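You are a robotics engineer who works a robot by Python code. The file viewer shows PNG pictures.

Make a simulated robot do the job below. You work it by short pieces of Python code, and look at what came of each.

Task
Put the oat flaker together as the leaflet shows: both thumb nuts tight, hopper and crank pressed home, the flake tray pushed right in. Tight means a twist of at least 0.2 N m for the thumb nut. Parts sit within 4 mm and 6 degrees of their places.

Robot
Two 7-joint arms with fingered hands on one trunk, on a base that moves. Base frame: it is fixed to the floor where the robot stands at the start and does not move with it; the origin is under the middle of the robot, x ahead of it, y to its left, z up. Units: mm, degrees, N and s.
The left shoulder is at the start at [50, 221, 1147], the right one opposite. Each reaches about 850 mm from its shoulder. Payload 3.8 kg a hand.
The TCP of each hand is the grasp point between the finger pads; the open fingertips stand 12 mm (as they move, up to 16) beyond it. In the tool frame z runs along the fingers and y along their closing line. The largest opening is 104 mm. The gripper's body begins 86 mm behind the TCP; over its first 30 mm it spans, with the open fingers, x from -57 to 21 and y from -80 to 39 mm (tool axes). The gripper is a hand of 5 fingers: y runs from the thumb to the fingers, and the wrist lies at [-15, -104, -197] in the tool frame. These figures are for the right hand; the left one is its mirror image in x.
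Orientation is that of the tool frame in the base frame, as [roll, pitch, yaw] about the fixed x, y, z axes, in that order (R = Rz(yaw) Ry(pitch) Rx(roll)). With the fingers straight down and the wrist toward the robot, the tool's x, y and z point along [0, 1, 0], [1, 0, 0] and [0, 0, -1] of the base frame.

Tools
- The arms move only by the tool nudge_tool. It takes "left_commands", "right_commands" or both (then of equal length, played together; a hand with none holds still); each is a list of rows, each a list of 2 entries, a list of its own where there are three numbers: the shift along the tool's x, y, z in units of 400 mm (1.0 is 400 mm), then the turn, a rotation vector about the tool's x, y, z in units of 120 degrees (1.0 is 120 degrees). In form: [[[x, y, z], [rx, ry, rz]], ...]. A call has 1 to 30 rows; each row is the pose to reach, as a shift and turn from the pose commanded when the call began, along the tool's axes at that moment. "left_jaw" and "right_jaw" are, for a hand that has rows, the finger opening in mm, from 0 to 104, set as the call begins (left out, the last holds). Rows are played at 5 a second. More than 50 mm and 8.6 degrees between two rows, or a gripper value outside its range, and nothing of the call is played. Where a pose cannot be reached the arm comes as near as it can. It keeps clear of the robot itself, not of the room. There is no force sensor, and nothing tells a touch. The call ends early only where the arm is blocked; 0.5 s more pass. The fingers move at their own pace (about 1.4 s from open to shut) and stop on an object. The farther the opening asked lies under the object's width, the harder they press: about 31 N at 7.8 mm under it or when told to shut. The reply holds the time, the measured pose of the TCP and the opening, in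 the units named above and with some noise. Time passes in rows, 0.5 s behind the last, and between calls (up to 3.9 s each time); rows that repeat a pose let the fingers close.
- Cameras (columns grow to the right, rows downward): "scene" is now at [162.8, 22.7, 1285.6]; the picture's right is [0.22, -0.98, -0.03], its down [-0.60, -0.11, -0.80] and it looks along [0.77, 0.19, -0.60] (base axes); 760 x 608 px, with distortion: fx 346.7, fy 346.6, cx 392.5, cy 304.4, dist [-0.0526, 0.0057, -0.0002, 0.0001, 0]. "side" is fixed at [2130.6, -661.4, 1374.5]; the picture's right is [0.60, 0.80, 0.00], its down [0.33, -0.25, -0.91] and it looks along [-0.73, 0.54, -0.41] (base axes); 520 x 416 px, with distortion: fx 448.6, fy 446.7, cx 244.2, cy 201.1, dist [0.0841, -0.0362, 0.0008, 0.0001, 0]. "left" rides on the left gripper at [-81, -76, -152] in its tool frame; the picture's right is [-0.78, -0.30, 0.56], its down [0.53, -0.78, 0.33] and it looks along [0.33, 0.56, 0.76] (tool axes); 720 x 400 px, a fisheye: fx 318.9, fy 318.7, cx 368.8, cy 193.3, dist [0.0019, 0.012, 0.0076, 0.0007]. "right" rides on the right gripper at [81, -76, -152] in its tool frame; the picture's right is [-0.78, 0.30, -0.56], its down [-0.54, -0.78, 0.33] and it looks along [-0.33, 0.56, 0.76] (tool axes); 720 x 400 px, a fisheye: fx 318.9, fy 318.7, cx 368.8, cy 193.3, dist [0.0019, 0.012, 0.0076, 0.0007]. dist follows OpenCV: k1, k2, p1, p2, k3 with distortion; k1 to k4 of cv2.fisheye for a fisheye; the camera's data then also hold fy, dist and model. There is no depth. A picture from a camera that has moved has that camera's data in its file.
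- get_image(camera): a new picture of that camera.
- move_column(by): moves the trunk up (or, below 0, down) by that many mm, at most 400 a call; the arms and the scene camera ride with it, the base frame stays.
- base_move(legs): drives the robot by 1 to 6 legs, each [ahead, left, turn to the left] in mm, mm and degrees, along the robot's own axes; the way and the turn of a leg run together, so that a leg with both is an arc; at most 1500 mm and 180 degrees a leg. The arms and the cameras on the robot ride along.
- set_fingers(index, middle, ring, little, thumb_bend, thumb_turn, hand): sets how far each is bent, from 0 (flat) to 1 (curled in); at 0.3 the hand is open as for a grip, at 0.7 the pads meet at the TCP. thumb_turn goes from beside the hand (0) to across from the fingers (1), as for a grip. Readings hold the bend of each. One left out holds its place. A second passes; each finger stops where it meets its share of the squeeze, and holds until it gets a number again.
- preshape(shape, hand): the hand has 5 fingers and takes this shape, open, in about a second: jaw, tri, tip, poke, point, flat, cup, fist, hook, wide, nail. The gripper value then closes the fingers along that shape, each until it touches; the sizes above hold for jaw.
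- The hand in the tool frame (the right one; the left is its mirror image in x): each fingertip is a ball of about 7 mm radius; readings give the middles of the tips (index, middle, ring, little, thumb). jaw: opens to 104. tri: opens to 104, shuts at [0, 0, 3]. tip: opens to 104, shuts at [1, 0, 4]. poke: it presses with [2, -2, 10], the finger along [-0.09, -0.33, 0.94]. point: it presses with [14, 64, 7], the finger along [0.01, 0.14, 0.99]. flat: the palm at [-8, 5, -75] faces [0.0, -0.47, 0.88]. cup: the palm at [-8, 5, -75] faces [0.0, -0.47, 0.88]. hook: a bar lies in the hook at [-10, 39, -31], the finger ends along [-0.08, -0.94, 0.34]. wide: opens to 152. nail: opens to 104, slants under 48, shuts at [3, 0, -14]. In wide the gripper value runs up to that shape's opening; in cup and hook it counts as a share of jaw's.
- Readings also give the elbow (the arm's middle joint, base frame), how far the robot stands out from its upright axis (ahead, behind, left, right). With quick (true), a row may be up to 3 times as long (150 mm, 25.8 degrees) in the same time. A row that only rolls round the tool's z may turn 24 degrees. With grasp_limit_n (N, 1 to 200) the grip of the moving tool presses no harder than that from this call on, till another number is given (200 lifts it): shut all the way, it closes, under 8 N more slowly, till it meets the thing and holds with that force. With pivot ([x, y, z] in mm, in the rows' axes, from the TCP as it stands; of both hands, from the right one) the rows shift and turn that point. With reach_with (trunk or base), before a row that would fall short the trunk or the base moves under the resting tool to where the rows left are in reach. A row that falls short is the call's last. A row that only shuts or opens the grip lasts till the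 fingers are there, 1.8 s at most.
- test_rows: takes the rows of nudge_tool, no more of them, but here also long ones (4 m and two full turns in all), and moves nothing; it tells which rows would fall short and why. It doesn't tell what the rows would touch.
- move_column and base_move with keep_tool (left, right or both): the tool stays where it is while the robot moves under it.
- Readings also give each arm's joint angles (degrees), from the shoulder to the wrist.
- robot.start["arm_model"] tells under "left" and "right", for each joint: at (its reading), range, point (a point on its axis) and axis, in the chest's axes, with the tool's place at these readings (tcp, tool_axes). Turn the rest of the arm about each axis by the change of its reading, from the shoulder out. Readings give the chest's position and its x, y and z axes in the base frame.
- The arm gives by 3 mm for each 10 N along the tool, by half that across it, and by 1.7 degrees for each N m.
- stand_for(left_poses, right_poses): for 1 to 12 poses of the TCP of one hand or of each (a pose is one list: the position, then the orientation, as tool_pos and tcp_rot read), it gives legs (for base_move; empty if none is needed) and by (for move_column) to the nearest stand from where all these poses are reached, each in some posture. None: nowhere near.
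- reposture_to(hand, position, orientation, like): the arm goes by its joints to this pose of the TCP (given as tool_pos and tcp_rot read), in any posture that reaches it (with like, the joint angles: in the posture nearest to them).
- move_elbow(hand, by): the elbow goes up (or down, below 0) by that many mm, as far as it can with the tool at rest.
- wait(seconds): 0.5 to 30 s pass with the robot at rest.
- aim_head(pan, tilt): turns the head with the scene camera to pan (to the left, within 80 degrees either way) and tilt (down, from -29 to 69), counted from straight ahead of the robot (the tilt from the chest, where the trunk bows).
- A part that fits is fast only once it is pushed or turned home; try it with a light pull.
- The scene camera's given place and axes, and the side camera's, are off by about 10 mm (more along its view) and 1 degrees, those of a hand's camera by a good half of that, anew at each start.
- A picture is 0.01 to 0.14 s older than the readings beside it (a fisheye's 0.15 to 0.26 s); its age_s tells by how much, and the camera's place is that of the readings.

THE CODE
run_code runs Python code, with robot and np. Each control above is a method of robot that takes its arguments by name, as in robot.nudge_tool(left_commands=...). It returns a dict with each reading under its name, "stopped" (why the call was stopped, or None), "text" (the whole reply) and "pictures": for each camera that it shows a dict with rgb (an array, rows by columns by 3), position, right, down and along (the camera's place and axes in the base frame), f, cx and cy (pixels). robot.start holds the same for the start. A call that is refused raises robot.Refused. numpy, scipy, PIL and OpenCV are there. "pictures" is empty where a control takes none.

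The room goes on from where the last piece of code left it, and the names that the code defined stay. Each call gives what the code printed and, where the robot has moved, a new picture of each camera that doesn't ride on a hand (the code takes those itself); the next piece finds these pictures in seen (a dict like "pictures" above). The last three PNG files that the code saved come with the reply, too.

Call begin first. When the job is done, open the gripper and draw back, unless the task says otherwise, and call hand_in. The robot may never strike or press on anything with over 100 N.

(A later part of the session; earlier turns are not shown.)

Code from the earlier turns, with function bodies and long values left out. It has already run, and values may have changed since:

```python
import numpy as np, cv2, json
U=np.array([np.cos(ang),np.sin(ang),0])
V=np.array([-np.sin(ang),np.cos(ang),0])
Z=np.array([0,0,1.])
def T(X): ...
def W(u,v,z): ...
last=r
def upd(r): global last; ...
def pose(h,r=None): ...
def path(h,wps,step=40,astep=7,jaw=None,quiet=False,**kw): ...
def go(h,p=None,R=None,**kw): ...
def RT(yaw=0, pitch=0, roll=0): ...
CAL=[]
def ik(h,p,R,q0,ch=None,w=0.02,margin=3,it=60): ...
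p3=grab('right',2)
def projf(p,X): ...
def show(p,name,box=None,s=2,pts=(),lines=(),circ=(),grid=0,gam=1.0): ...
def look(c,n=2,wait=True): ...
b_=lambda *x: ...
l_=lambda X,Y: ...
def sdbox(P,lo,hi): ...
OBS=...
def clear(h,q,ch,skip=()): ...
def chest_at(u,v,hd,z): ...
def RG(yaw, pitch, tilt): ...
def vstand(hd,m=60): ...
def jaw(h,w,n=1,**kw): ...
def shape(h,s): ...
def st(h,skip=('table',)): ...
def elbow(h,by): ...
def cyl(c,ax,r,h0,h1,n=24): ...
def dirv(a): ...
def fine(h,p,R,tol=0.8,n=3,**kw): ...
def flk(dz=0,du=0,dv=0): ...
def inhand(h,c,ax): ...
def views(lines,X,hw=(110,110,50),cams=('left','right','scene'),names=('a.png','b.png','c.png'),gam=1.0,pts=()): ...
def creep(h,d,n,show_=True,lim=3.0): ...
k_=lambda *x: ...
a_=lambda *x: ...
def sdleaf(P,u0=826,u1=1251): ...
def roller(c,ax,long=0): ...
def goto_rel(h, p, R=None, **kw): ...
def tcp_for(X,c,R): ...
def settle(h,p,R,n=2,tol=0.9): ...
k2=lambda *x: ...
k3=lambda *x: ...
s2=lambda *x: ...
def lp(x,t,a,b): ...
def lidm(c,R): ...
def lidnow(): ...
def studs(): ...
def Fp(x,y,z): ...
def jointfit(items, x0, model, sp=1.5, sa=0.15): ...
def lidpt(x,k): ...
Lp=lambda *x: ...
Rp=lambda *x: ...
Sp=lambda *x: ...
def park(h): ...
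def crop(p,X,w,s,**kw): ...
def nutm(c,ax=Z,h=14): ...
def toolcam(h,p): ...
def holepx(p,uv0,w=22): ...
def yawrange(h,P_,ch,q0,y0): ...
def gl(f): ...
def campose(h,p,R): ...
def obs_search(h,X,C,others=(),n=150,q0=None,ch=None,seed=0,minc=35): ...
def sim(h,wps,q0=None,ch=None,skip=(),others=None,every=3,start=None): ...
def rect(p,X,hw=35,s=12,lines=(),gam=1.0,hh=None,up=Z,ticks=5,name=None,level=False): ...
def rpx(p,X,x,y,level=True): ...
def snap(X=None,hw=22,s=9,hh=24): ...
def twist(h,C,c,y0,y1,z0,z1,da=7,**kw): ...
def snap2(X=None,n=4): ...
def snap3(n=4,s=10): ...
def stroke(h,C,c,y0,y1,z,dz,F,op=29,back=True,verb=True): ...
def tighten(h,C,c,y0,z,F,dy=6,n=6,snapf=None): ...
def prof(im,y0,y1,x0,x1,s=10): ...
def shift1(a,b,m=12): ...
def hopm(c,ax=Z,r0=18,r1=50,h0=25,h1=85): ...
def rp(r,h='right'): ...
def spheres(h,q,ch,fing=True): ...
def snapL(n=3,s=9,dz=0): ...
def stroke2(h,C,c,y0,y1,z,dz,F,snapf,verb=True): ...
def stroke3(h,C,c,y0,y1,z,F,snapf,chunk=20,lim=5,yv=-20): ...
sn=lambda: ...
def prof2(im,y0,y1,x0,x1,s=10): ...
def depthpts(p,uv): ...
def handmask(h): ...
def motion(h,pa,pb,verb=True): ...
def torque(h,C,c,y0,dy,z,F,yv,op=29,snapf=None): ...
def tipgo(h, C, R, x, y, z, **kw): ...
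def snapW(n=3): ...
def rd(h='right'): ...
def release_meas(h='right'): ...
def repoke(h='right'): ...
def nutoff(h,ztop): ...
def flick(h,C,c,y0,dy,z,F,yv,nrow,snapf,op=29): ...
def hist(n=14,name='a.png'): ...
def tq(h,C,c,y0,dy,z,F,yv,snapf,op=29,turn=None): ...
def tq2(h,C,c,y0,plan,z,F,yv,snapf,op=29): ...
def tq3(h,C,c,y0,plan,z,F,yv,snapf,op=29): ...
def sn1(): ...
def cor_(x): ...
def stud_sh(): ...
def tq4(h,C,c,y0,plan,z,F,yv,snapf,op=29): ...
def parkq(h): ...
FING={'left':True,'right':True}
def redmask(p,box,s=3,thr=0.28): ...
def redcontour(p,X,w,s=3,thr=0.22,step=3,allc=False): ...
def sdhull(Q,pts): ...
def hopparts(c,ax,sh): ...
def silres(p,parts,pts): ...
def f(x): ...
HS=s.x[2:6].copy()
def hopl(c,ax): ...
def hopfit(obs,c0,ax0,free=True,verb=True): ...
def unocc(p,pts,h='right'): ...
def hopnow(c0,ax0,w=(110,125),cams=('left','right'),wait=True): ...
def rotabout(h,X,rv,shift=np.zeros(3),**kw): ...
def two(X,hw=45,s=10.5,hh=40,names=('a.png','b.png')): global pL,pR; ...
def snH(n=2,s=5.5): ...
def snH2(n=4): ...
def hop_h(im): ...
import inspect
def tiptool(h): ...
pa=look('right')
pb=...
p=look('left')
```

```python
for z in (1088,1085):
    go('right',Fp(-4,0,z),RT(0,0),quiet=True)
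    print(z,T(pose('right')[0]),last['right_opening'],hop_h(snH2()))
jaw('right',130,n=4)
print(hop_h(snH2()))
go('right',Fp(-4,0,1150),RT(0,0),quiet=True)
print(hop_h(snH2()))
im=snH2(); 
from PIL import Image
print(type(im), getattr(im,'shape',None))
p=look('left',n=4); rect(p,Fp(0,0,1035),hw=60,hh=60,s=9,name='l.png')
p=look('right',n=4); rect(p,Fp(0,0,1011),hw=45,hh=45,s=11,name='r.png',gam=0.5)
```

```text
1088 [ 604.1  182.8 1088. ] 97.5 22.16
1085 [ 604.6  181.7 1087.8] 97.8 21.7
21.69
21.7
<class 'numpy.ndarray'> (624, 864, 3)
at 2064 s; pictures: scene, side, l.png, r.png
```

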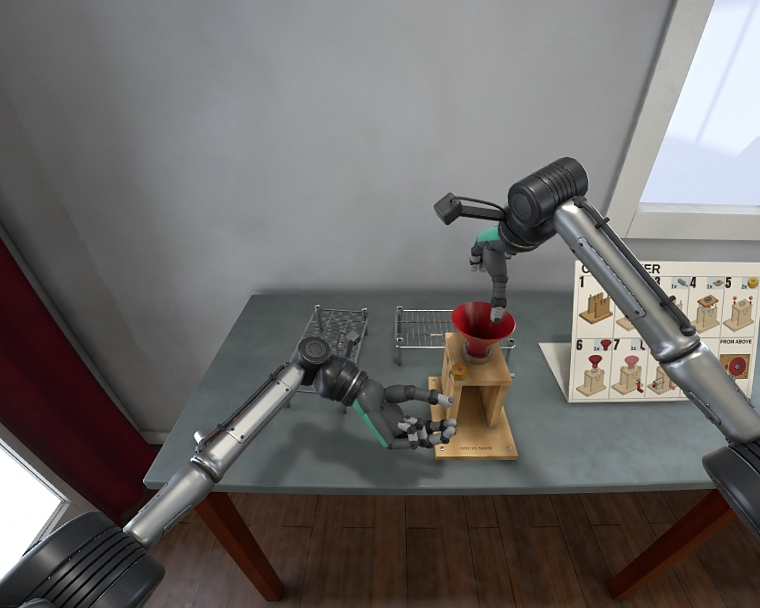

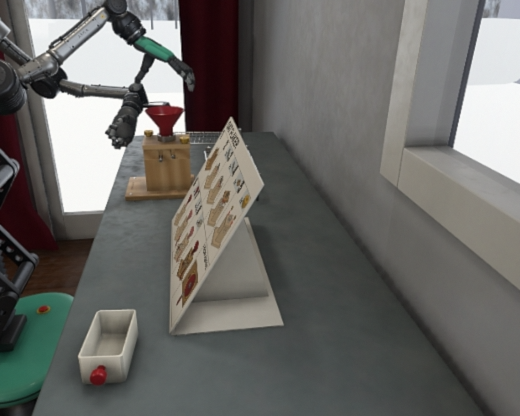

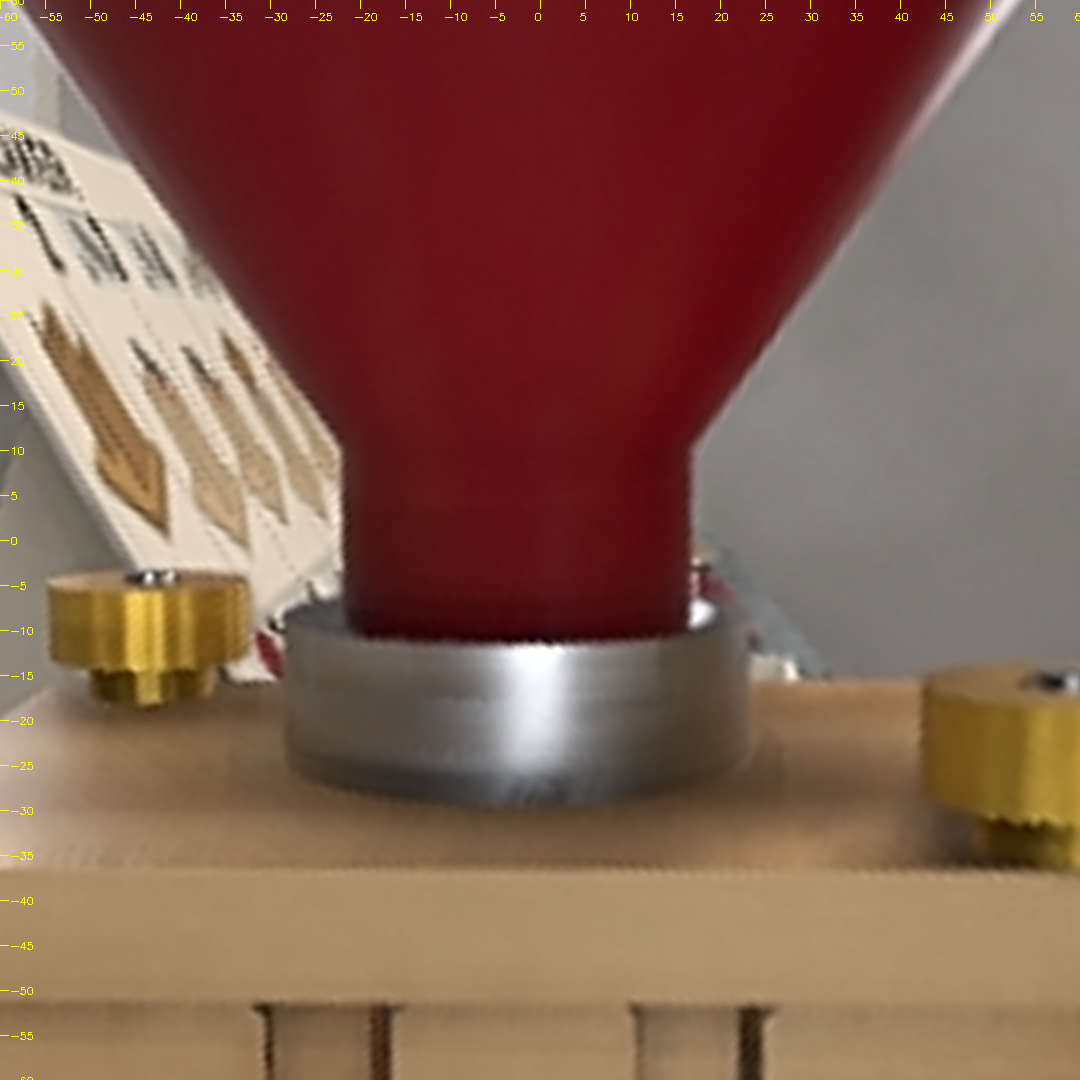

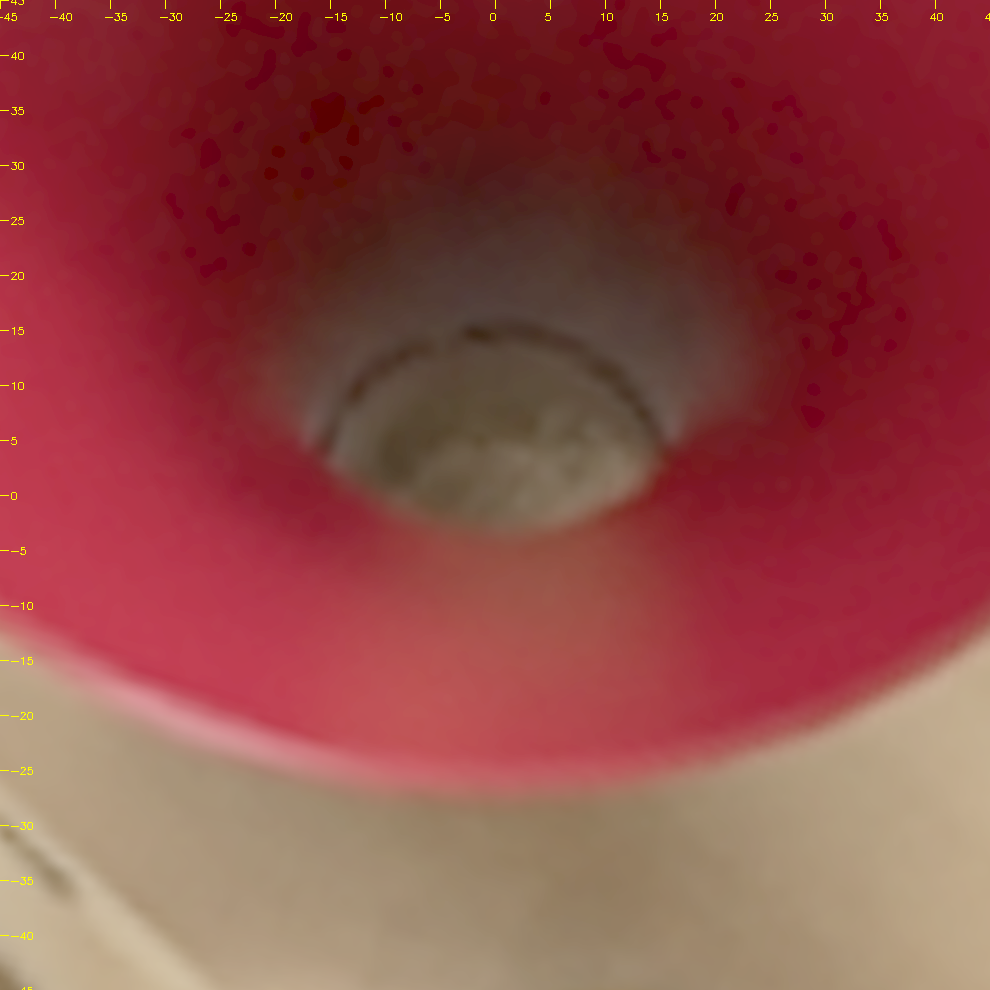

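```python
import os,glob
print(sorted(glob.glob('*.png')))
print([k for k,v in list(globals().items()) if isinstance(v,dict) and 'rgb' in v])
print(OBS)
print(CAL)
```

```text
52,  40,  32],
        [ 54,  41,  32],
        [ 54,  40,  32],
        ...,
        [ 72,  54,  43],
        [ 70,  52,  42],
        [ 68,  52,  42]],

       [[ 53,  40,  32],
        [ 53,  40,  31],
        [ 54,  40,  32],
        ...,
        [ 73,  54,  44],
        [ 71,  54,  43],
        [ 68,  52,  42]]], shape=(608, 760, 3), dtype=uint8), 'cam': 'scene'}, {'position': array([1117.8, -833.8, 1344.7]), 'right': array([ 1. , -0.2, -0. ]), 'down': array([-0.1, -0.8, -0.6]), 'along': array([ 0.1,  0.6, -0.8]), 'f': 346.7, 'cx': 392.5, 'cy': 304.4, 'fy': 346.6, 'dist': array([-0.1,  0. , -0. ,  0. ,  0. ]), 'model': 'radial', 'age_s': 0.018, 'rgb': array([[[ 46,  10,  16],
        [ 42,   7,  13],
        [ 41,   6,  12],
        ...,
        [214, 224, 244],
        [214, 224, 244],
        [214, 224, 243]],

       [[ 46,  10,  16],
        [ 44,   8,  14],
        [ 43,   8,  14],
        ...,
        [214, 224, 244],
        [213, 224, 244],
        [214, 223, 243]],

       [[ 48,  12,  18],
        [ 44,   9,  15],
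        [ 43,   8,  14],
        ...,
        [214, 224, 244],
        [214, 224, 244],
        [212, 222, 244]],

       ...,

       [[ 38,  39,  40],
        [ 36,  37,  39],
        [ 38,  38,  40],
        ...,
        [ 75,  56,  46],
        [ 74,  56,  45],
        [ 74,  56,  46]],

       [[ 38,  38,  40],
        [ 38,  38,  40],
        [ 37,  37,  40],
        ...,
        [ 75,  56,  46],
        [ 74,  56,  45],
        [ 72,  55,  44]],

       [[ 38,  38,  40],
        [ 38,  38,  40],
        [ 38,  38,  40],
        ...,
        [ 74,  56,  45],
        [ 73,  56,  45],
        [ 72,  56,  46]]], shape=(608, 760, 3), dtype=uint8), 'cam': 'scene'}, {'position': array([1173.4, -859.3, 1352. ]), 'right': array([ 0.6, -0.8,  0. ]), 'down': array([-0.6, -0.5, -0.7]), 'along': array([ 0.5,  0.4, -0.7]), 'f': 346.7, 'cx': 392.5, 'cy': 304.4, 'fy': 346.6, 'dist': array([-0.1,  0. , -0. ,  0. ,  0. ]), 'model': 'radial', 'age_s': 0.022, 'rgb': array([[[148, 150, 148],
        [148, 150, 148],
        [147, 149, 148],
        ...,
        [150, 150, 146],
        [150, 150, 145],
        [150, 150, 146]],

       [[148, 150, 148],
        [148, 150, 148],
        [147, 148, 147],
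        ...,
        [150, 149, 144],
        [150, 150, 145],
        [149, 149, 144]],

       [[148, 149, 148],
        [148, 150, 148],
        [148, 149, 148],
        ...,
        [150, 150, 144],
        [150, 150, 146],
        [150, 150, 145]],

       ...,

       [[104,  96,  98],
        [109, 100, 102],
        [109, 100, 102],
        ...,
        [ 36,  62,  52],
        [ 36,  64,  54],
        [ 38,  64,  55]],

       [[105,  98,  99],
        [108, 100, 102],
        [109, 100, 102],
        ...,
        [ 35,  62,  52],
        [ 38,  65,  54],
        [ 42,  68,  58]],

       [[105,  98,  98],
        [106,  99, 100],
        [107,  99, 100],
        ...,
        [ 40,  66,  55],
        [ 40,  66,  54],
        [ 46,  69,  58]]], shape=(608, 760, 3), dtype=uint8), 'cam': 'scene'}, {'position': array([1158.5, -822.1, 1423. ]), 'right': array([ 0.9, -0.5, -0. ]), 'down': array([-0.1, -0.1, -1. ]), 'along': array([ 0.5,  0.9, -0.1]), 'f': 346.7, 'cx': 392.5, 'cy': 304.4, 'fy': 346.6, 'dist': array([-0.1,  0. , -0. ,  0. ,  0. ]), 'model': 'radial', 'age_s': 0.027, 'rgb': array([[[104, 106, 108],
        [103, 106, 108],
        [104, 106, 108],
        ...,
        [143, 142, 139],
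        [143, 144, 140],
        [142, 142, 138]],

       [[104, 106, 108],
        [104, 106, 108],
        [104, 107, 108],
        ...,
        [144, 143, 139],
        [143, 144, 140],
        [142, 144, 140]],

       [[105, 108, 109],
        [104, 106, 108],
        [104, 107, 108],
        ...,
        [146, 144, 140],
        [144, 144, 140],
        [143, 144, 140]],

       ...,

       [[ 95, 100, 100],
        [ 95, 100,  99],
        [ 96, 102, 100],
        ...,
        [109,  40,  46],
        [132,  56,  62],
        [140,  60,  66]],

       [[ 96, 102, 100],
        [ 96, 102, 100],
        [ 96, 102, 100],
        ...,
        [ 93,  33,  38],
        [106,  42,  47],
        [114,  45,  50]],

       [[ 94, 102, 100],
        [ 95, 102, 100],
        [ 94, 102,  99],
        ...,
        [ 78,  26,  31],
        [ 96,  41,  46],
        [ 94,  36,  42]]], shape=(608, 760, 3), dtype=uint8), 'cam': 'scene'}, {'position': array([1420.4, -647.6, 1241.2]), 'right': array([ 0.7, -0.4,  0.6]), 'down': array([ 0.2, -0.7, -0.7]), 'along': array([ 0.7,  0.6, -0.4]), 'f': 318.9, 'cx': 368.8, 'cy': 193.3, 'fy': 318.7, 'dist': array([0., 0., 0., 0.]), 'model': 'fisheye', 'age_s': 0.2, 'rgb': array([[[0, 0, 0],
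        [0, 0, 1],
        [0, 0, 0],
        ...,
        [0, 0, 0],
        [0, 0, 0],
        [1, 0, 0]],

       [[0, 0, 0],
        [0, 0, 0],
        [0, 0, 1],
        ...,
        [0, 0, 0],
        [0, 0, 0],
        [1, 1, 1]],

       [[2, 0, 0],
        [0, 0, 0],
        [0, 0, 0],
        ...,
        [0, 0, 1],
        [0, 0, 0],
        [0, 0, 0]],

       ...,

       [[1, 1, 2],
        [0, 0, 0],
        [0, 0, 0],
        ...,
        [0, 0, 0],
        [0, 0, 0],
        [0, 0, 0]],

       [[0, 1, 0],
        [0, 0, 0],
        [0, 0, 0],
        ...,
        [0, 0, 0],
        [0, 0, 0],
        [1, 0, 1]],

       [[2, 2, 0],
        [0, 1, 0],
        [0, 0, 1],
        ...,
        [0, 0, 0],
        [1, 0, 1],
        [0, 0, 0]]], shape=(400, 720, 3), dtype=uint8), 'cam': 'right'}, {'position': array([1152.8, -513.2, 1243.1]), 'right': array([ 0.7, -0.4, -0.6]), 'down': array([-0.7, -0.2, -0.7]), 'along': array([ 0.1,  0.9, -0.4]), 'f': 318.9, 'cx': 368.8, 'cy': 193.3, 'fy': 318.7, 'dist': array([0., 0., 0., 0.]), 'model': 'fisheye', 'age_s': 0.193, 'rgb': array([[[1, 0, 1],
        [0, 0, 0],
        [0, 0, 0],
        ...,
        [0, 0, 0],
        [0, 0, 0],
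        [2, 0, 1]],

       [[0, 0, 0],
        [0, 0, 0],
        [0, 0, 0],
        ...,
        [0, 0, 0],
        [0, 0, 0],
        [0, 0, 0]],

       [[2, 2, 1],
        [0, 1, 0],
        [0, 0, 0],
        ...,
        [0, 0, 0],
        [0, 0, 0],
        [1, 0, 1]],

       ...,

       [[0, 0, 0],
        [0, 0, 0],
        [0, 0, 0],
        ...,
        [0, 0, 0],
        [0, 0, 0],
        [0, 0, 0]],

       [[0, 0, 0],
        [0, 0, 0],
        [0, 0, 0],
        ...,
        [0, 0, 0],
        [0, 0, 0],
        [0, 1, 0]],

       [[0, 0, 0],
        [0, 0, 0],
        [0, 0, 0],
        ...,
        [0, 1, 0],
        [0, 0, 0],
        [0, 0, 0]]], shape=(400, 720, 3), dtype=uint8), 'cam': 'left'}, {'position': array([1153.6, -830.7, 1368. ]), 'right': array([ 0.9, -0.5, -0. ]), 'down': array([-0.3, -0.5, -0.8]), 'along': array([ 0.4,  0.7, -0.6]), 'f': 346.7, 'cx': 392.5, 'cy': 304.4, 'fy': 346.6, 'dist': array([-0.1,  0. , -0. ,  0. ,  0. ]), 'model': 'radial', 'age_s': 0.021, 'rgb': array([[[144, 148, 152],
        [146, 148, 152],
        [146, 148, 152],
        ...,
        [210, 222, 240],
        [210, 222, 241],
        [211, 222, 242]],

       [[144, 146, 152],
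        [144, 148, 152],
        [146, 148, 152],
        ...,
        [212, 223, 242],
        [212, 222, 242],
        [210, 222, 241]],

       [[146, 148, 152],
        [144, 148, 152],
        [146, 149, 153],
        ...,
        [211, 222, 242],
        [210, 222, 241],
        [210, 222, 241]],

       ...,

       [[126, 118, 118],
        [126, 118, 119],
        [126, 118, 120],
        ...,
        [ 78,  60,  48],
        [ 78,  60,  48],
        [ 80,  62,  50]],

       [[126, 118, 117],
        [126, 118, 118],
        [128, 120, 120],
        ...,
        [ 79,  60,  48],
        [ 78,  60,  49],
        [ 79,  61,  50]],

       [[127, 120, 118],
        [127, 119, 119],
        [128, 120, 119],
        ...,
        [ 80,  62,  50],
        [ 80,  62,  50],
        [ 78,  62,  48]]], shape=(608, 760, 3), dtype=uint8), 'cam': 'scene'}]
at 2064 s; pictures: none, as the robot has not moved
```

```python
print(sorted(glob.glob('*.png')))
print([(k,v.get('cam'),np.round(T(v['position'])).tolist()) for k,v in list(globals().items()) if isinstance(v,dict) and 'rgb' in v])
print({k:np.round(np.array(v,dtype=float)).tolist() if not isinstance(v,dict) else '..' for k,v in OBS.items()})
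```

```text
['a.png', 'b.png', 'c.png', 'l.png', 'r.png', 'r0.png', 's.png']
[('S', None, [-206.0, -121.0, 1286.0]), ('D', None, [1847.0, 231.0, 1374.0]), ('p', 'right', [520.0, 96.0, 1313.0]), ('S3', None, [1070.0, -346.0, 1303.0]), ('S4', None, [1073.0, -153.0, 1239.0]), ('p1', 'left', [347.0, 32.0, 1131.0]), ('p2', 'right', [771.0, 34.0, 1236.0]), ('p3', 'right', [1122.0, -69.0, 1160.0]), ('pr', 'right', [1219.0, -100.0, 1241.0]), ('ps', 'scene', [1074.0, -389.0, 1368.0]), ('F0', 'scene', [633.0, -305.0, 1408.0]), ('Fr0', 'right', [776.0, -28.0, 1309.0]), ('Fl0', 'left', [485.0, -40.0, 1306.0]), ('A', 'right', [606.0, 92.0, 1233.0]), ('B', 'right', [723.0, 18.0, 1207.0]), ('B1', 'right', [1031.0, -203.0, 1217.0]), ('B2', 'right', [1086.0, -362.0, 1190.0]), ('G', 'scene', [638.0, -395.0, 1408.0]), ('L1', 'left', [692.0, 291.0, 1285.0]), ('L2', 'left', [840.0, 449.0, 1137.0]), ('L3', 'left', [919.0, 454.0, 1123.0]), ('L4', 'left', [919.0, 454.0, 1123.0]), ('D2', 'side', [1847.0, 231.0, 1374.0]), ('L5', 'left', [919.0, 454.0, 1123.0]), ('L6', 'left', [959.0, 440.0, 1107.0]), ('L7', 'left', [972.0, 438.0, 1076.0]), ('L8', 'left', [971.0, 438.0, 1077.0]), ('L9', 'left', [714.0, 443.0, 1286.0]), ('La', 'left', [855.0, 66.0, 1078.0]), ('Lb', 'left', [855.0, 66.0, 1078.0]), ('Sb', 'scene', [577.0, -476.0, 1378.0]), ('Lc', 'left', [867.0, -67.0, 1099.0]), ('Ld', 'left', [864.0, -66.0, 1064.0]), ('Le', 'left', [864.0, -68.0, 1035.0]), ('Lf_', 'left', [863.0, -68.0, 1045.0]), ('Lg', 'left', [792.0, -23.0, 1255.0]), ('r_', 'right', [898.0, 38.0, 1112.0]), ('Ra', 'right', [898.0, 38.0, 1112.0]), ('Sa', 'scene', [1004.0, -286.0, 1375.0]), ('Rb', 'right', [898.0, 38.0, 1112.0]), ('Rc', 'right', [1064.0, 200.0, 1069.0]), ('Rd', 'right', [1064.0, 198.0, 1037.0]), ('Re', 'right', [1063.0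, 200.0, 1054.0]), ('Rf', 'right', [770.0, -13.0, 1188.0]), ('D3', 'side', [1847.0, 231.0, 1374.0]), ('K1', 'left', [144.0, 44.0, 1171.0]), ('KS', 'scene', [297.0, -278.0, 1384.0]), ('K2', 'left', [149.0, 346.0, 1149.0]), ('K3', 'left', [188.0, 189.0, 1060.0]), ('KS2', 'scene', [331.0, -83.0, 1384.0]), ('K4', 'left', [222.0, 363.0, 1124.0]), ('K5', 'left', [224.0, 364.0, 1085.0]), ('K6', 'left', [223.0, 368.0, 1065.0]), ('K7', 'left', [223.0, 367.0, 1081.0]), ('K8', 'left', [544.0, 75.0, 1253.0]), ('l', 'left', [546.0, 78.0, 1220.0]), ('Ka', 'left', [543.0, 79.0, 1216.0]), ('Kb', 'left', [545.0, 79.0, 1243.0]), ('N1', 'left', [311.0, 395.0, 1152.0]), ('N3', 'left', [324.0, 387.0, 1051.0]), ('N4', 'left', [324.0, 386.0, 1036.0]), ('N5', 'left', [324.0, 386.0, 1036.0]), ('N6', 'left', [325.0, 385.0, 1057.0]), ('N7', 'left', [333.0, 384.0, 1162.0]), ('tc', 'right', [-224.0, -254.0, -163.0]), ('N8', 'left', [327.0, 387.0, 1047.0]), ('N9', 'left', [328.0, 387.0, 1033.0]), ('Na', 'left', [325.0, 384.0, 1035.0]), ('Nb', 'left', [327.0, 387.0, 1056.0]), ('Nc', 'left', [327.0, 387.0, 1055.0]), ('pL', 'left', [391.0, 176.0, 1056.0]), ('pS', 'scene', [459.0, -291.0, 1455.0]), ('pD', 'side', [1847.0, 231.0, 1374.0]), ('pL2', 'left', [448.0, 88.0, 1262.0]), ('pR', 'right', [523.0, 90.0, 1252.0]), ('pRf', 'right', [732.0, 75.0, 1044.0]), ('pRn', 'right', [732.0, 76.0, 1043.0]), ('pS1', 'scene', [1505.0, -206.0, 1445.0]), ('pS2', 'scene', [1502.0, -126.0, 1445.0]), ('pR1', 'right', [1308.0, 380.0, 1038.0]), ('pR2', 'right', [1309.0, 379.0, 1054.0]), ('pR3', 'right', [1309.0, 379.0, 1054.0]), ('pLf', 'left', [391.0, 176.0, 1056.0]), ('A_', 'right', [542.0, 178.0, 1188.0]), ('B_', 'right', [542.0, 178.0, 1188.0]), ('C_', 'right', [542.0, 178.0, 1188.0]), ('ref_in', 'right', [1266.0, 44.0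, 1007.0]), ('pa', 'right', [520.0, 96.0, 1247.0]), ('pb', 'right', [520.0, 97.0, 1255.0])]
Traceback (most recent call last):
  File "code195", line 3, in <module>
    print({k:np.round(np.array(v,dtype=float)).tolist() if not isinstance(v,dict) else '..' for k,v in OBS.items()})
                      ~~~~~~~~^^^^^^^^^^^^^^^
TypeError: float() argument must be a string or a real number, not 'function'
at 2064 s; pictures: none, as the robot has not moved
```

```python
import cv2
def leaf(p,u0,u1,s0,s1,sc=5,name='a.png'):
    e=np.array([150,269.])/np.hypot(150,269)
    us=np.arange(u0,u1,1/sc); ss=np.arange(s1,s0,-1/sc)
    UU,SS=np.meshgrid(us,ss)
    X=W(0,0,0)[None,None]+UU[...,None]*U+(193+e[0]*SS)[...,None]*V+(861+e[1]*SS)[...,None]*Z
    px=projf(p,X.reshape(-1,3)).reshape(UU.shape+(2,)).astype(np.float32)
    im=cv2.remap(np.ascontiguousarray(p['rgb']).astype(np.uint8),px[...,0],px[...,1],cv2.INTER_CUBIC)
    Image.fromarray(im).save(name); return im
leaf(p3,820,1260,0,160,sc=4,name='a.png');
X=W(1080,231,935); n=-0.873*V+0.487*Z
print({k:(v if not callable(v) else 'fn') for k,v in OBS.items()}.keys())
res=obs_search('right',X,X+130*n,others=('left',) if False else (),n=150)
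for r_ in res[:5]: print(np.round(r_[0],1),np.round(r_[1]),r_[2],np.round(r_[3],2) if not isinstance(r_[3],tuple) else r_[3],np.round(T(r_[4])),np.round(r_[6]),np.round(r_[7]))
```

```text
dict_keys(['leaf', 'gusset', 'wall', 'window', 'rack1', 'rack2', 'flaker', 'table', 'hopper', 'rack3', 'tray'])
at 2064 s; pictures: a.png
```

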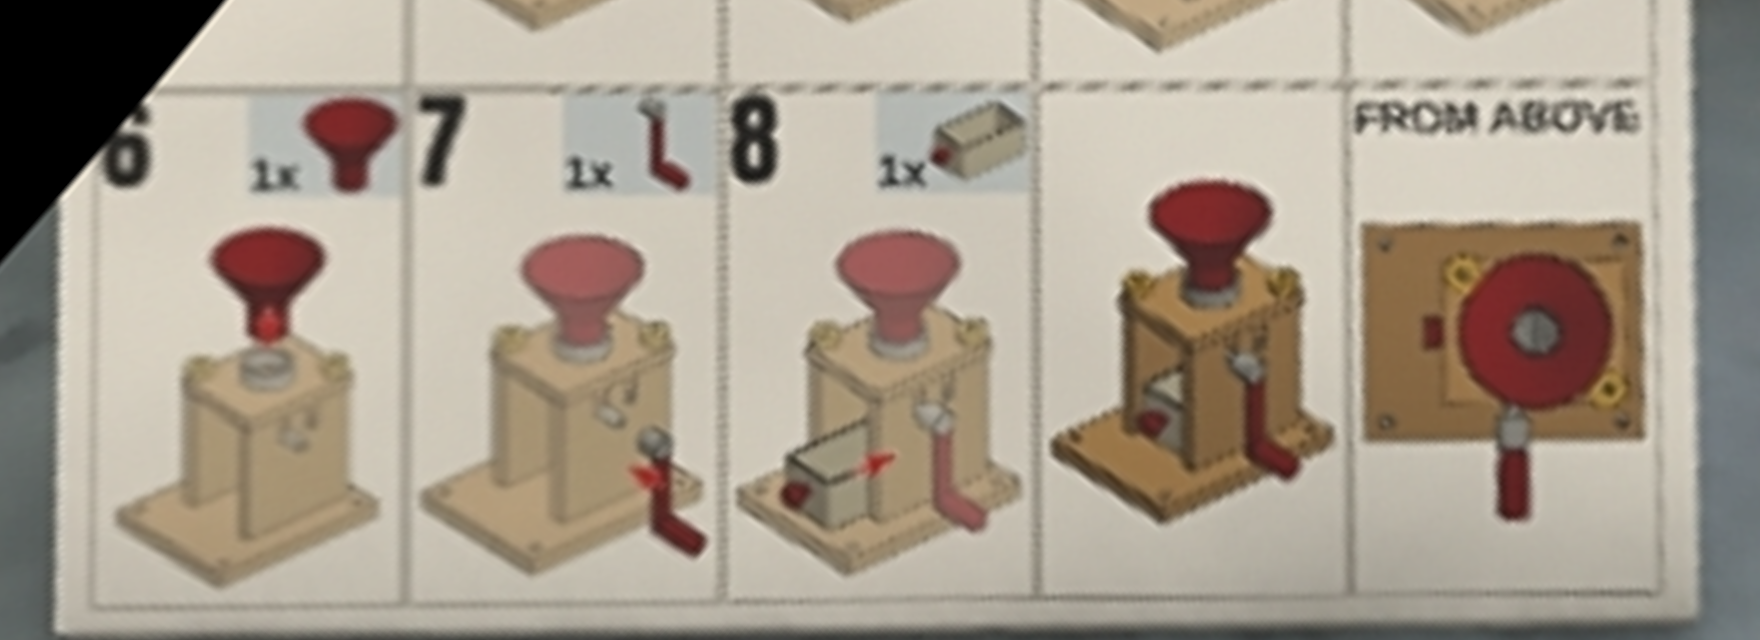

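```python
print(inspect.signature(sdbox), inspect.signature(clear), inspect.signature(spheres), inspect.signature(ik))
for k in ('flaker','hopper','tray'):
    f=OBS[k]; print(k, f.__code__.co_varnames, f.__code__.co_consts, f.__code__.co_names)
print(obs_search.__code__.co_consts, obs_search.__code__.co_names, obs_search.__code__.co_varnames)
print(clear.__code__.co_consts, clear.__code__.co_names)
print(FING)
print(HS)
```

```text
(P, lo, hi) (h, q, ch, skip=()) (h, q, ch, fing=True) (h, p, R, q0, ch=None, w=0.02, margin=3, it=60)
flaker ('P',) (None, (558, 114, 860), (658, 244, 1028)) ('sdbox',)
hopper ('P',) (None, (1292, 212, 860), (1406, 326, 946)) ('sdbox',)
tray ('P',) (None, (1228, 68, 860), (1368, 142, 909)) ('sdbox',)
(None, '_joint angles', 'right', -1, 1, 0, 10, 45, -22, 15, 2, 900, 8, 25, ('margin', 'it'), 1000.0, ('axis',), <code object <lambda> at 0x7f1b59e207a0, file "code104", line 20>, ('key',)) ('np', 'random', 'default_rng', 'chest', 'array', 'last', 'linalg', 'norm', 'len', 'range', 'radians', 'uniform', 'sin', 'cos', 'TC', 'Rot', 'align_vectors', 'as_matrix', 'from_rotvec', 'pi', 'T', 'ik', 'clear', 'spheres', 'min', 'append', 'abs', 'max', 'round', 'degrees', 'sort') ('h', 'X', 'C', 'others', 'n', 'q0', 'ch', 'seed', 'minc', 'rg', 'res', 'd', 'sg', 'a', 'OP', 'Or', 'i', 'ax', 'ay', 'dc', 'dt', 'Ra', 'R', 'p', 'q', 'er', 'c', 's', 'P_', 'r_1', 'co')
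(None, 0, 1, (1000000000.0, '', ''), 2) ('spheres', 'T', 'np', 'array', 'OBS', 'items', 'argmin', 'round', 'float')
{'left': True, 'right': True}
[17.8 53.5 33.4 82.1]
at 2064 s; pictures: none, as the robot has not moved
```

```python
def sdcyl(P,c,r,z0,z1):
    P=np.atleast_2d(P); a=np.hypot(P[:,0]-c[0],P[:,1]-c[1])-r; b=np.maximum(z0-P[:,2],P[:,2]-z1)
    return np.hypot(np.maximum(a,0),np.maximum(b,0))+np.minimum(np.maximum(a,b),0)
OBS['hopper']=lambda P: sdcyl(P,(609,180),55,1026,1096)
print(OBS['flaker'](np.array([[600,180,1100.]])),OBS['hopper'](np.array([[600,180,1100.]])))
allr=[]
for az in (-150,-120,-90,-60,-30,0):
    d=np.sin(np.radians(30))*(np.cos(np.radians(az))*U+np.sin(np.radians(az))*V)+np.cos(np.radians(30))*Z
    hor=d-(d@Z)*Z; hor/=np.linalg.norm(hor)
    X=Fp(0.5,0.5,1011)-14*hor
    res=obs_search('right',X,X+165*d,others=('left',) if False else (),n=120,minc=18)
    for r_ in res[:2]:
        print(az,np.round(r_[0],1),np.round(r_[1]),r_[2],r_[3],np.round(T(r_[4])),np.round(r_[6]),np.round(r_[7])); allr.append((az,r_))
```

```text
[72.] [4.]
-150 28 25.0 (28, 'hopper', 'cam') 1000 [ 734.  214. 1109.] [ 65.  23. -60.  69.   3. -95.  17.] [-45. -10.]
-150 28 26.0 (28, 'hopper', 'cam') 1000 [ 739.  175. 1091.] [  60.   25.  -57.   76.    3. -104.   32.] [-42.  -9.]
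-120 30 19.0 (30, 'hopper', 'cam') 1000 [ 738.  126. 1036.] [  52.   35.  -53.   89.   16. -103.   51.] [-35. -19.]
-120 30 29.0 (30, 'hopper', 'cam') 1000 [ 742.  171. 1053.] [ 45.  33. -46.  92.  -1. -92.  51.] [-41.  -3.]
-90 30 11.0 (30, 'hopper', 'cam') 1000 [ 749.  190. 1032.] [ 48.  35. -43.  83.  19. -80.  23.] [-35. -19.]
-90 29 30.0 (29, 'hopper', 'cam') 1000 [ 724.  246. 1057.] [ 46.  34. -40.  83.  14. -61.  18.] [-41.  -3.]
-60 32 19.0 (32, 'hopper', 'cam') 1000 [720. 180. 977.] [ 40.  32. -30.  77.  35. -72.  22.] [-30. -15.]
-60 31 20.0 (31, 'hopper', 'cam') 1000 [746. 151. 983.] [ 36.  35. -30.  87.  24. -82.  44.] [-43. -15.]
-30 32 16.0 (32, 'hopper', 'cam') 1000 [722. 130. 960.] [ 39.  34. -30.  77.  41. -85.  44.] [-41. -14.]
-30 32 24.0 (32, 'hopper', 'cam') 1000 [730. 194. 968.] [ 35.  30. -23.  77.  29. -68.  42.] [-44.   3.]
0 32 23.0 (32, 'hopper', 'cam') 1000 [717. 160. 957.] [ 43.  28. -27.  67.  40. -83.  44.] [-43.   3.]
0 32 23.0 (32, 'hopper', 'cam') 1000 [719. 128. 964.] [ 45.  29. -29.  66.  43. -92.  45.] [-43.  -5.]
at 2064 s; pictures: none, as the robot has not moved
```

```python
r=robot.preshape(shape='tri',hand='right'); upd(r)
jaw('right',30,n=2)
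az,r_=allr[0]
pI,RI=r_[4],r_[5]
wps=[(Fp(-4,0,1185),RT(0,0)),(pI+50*Z,RI),(pI,RI)]
print(sim('right',wps))
```

```text
0 [ 604.  179. 1168.] [ 57.  23. -34.  90.  30. -94.  32.] 0.0 (56, 'hopper', 'finger')  elb [ 781. -156. 1194.]
3 [ 637.  188. 1179.] [ 63.  23. -40.  85.  25. -98.  27.] 0.0 (67, 'hopper', 'finger')  elb [ 779. -144. 1219.]
6 [ 685.  201. 1169.] [  68.   24.  -50.   79.   16. -100.   20.] 0.0 (64, 'hopper', 'finger')  elb [ 778. -137. 1235.]
9 [ 734.  214. 1159.] [ 70.  24. -61.  71.   7. -99.  14.] 0.0 (76, 'hopper', 'cam')  elb [ 774. -133. 1242.]
11 [ 734.  214. 1109.] [ 66.  23. -62.  69.   5. -95.  18.] 0.0 (28, 'hopper', 'cam')  elb [ 772. -140. 1223.]
[ 66.2  23.2 -62.2  69.5   5.3 -94.9  17.7]
at 2066 s; pictures: scene, side
```

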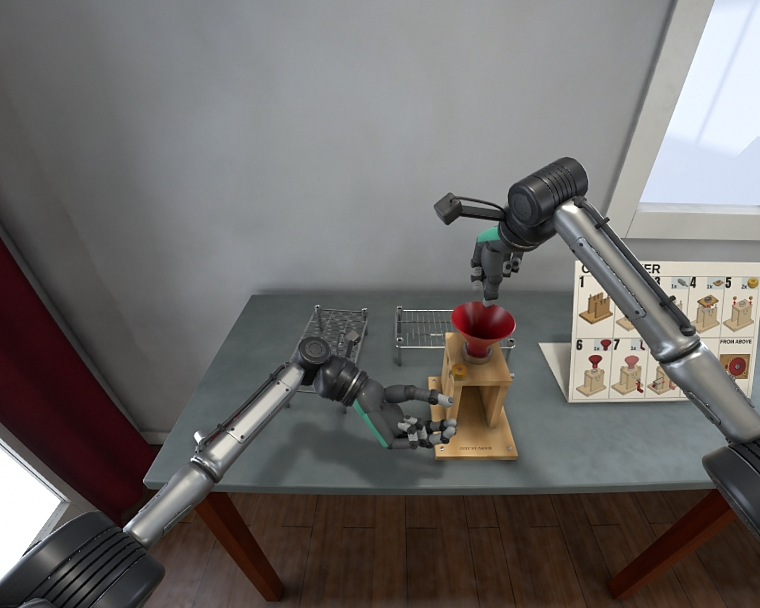

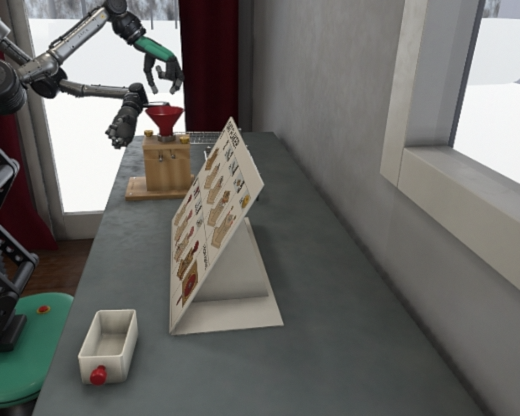

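```python
path('right',wps)
pIn0=look('right',n=8); show(pIn0,'r.png')
rect(pIn0,Fp(0.5,0.5,1011),hw=28,hh=28,s=18,name='a.png',gam=0.5)
print(T(pIn0['position']))
```

```text
right T [ 732.9  216.7 1108.5] err [ 0.4  2.6 -0.7] aerr 0.1 open 28.8 q [66.2, 22.6, -62.0, 68.4, 4.8, -94.5, 17.6]
[ 546.8  149.  1152.6]
at 2070 s; pictures: scene, side, r.png, a.png
```

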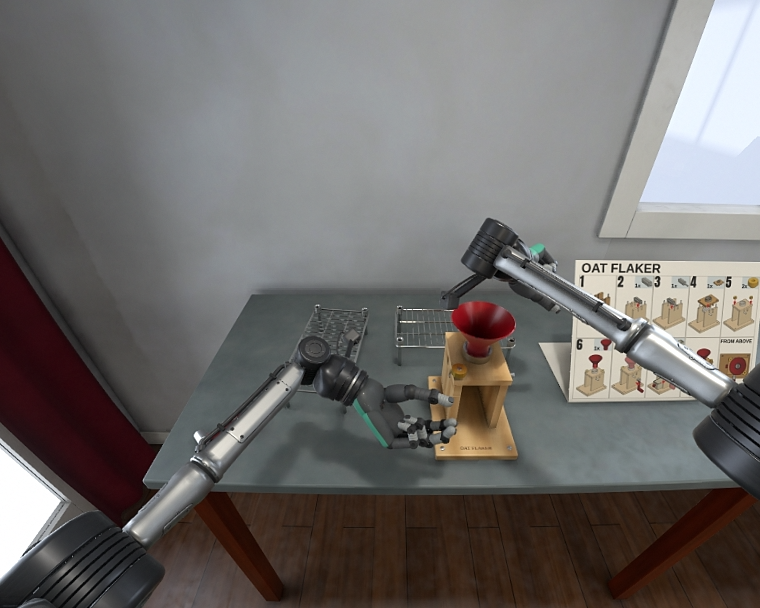

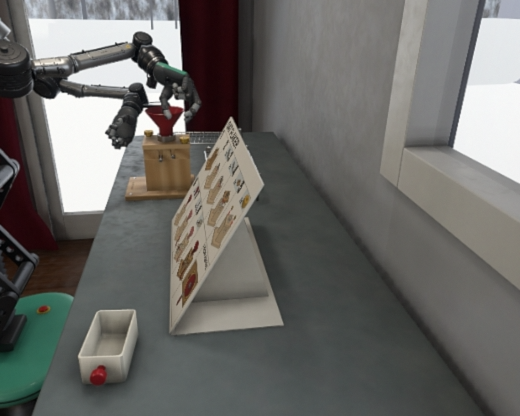

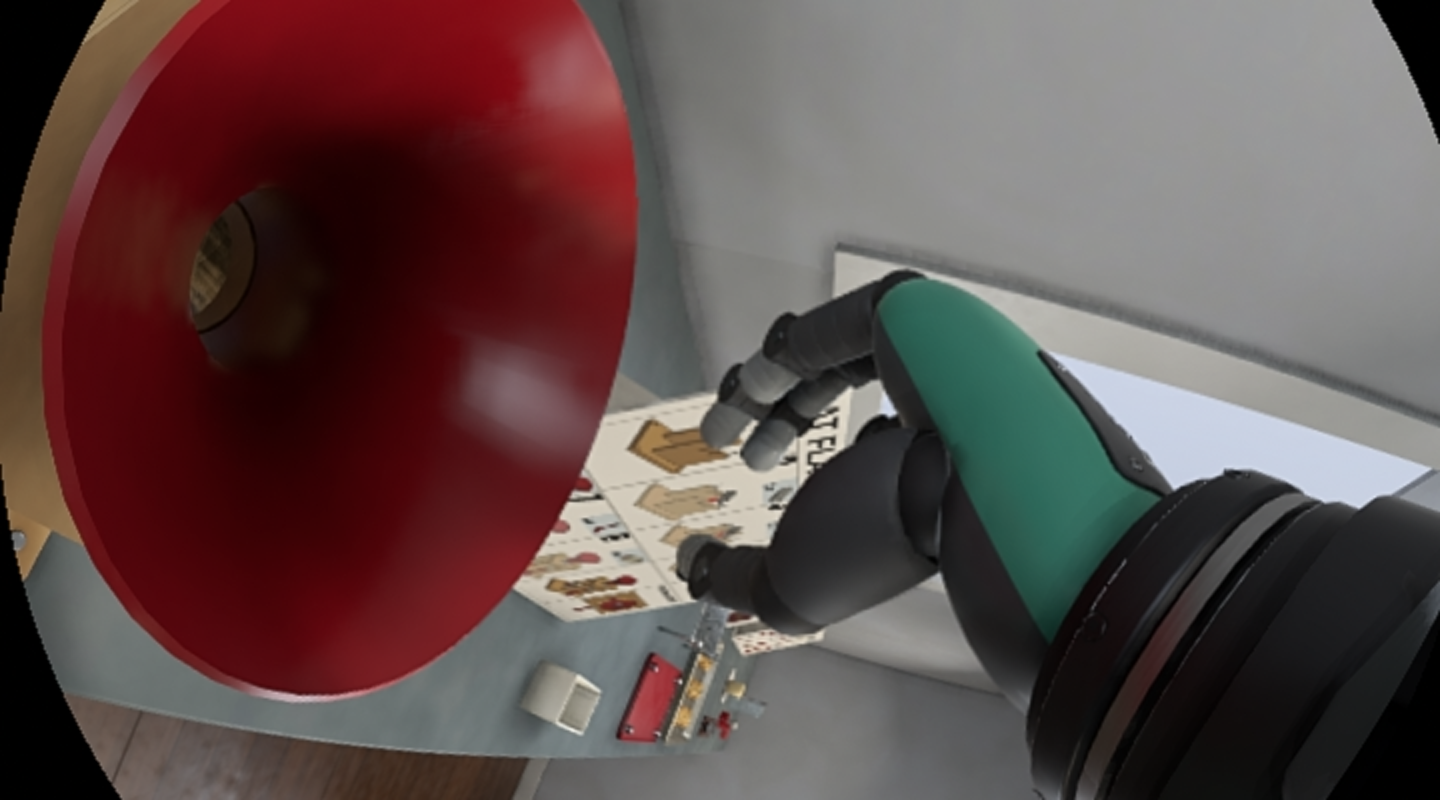

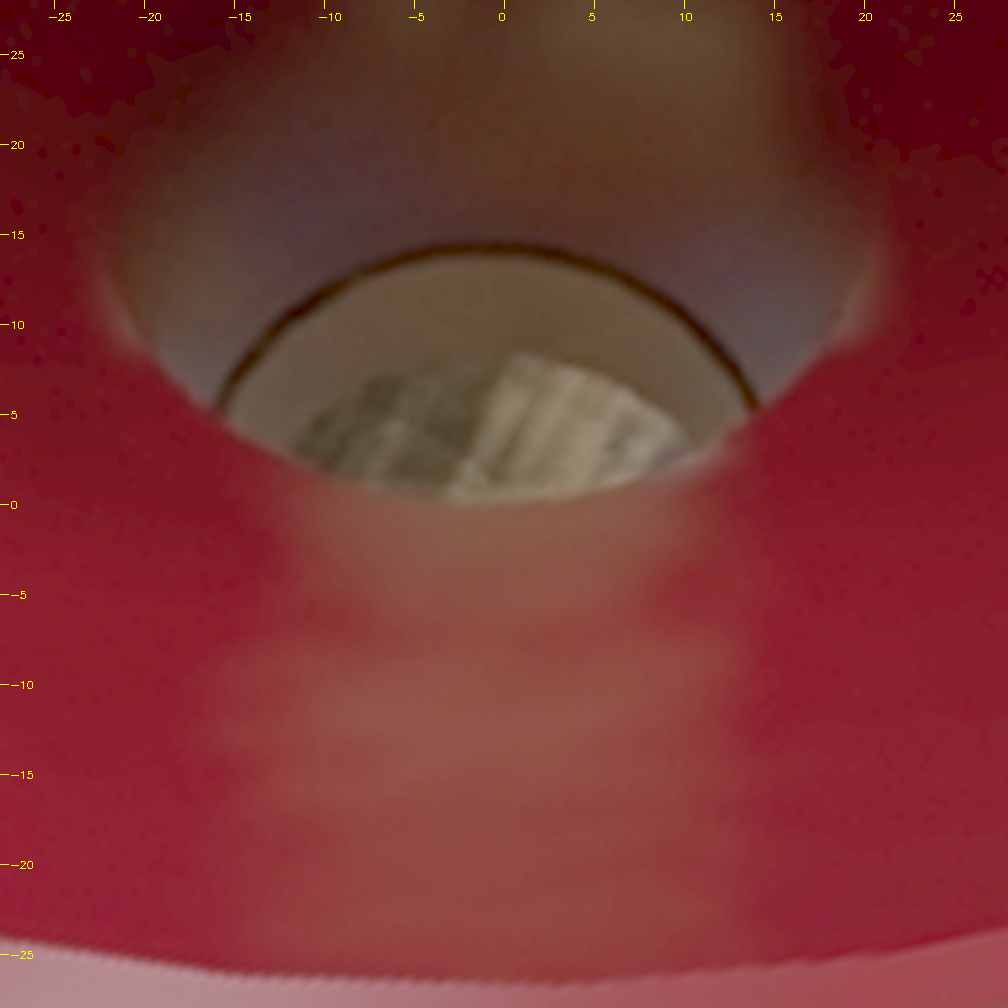

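```python
path('right',[(pI+50*Z,RI),(Fp(0.5,0.5,1185),RT(0,0)),(Fp(0.5,0.5,1140),RT(0,0))])
jaw('right',24,n=2,grasp_limit_n=200)
r=robot.set_fingers(hand='right',ring=0,little=0); upd(r)
print(last['right_opening'],last['right_bend'],last['right_fingertips'])
go('right',Fp(0.5,0.5,1090),RT(0,0),quiet=True)
print(last['right_opening'],last['right_bend'],last['right_fingertips'],T(pose('right')[0]))
p=look('left'); show(p,'l.png')
p=look('right'); show(p,'r.png')
show(look('side'),'s.png',box=(110,30,230,180),s=7)
```

```text
right T [ 607.5  178.9 1140.1] err [-1.7 -0.2  0.1] aerr 0.3 open 28.8 q [54.4, 24.9, -35.9, 90.7, 29.1, -90.7, 33.0]
24.9 [0.61, 0.61, 0.75, 0.78, 0.6, 1.0] [[9.2, 19.1, 3.7], [-9.1, 19.4, 4.0], [-26.9, 10.3, -23.4], [-39.8, 4.0, -35.3], [0.8, -19.9, 2.8]]
25.4 [0.61, 0.61, 0.4, 0.51, 0.59, 1.0] [[9.2, 19.1, 3.7], [-9.1, 19.4, 4.0], [-28.4, 49.0, -12.7], [-43.5, 36.5, -25.0], [0.8, -19.9, 2.8]] [ 605.3  178.3 1090.1]
at 2077 s; pictures: scene, side, l.png, r.png, s.png
```

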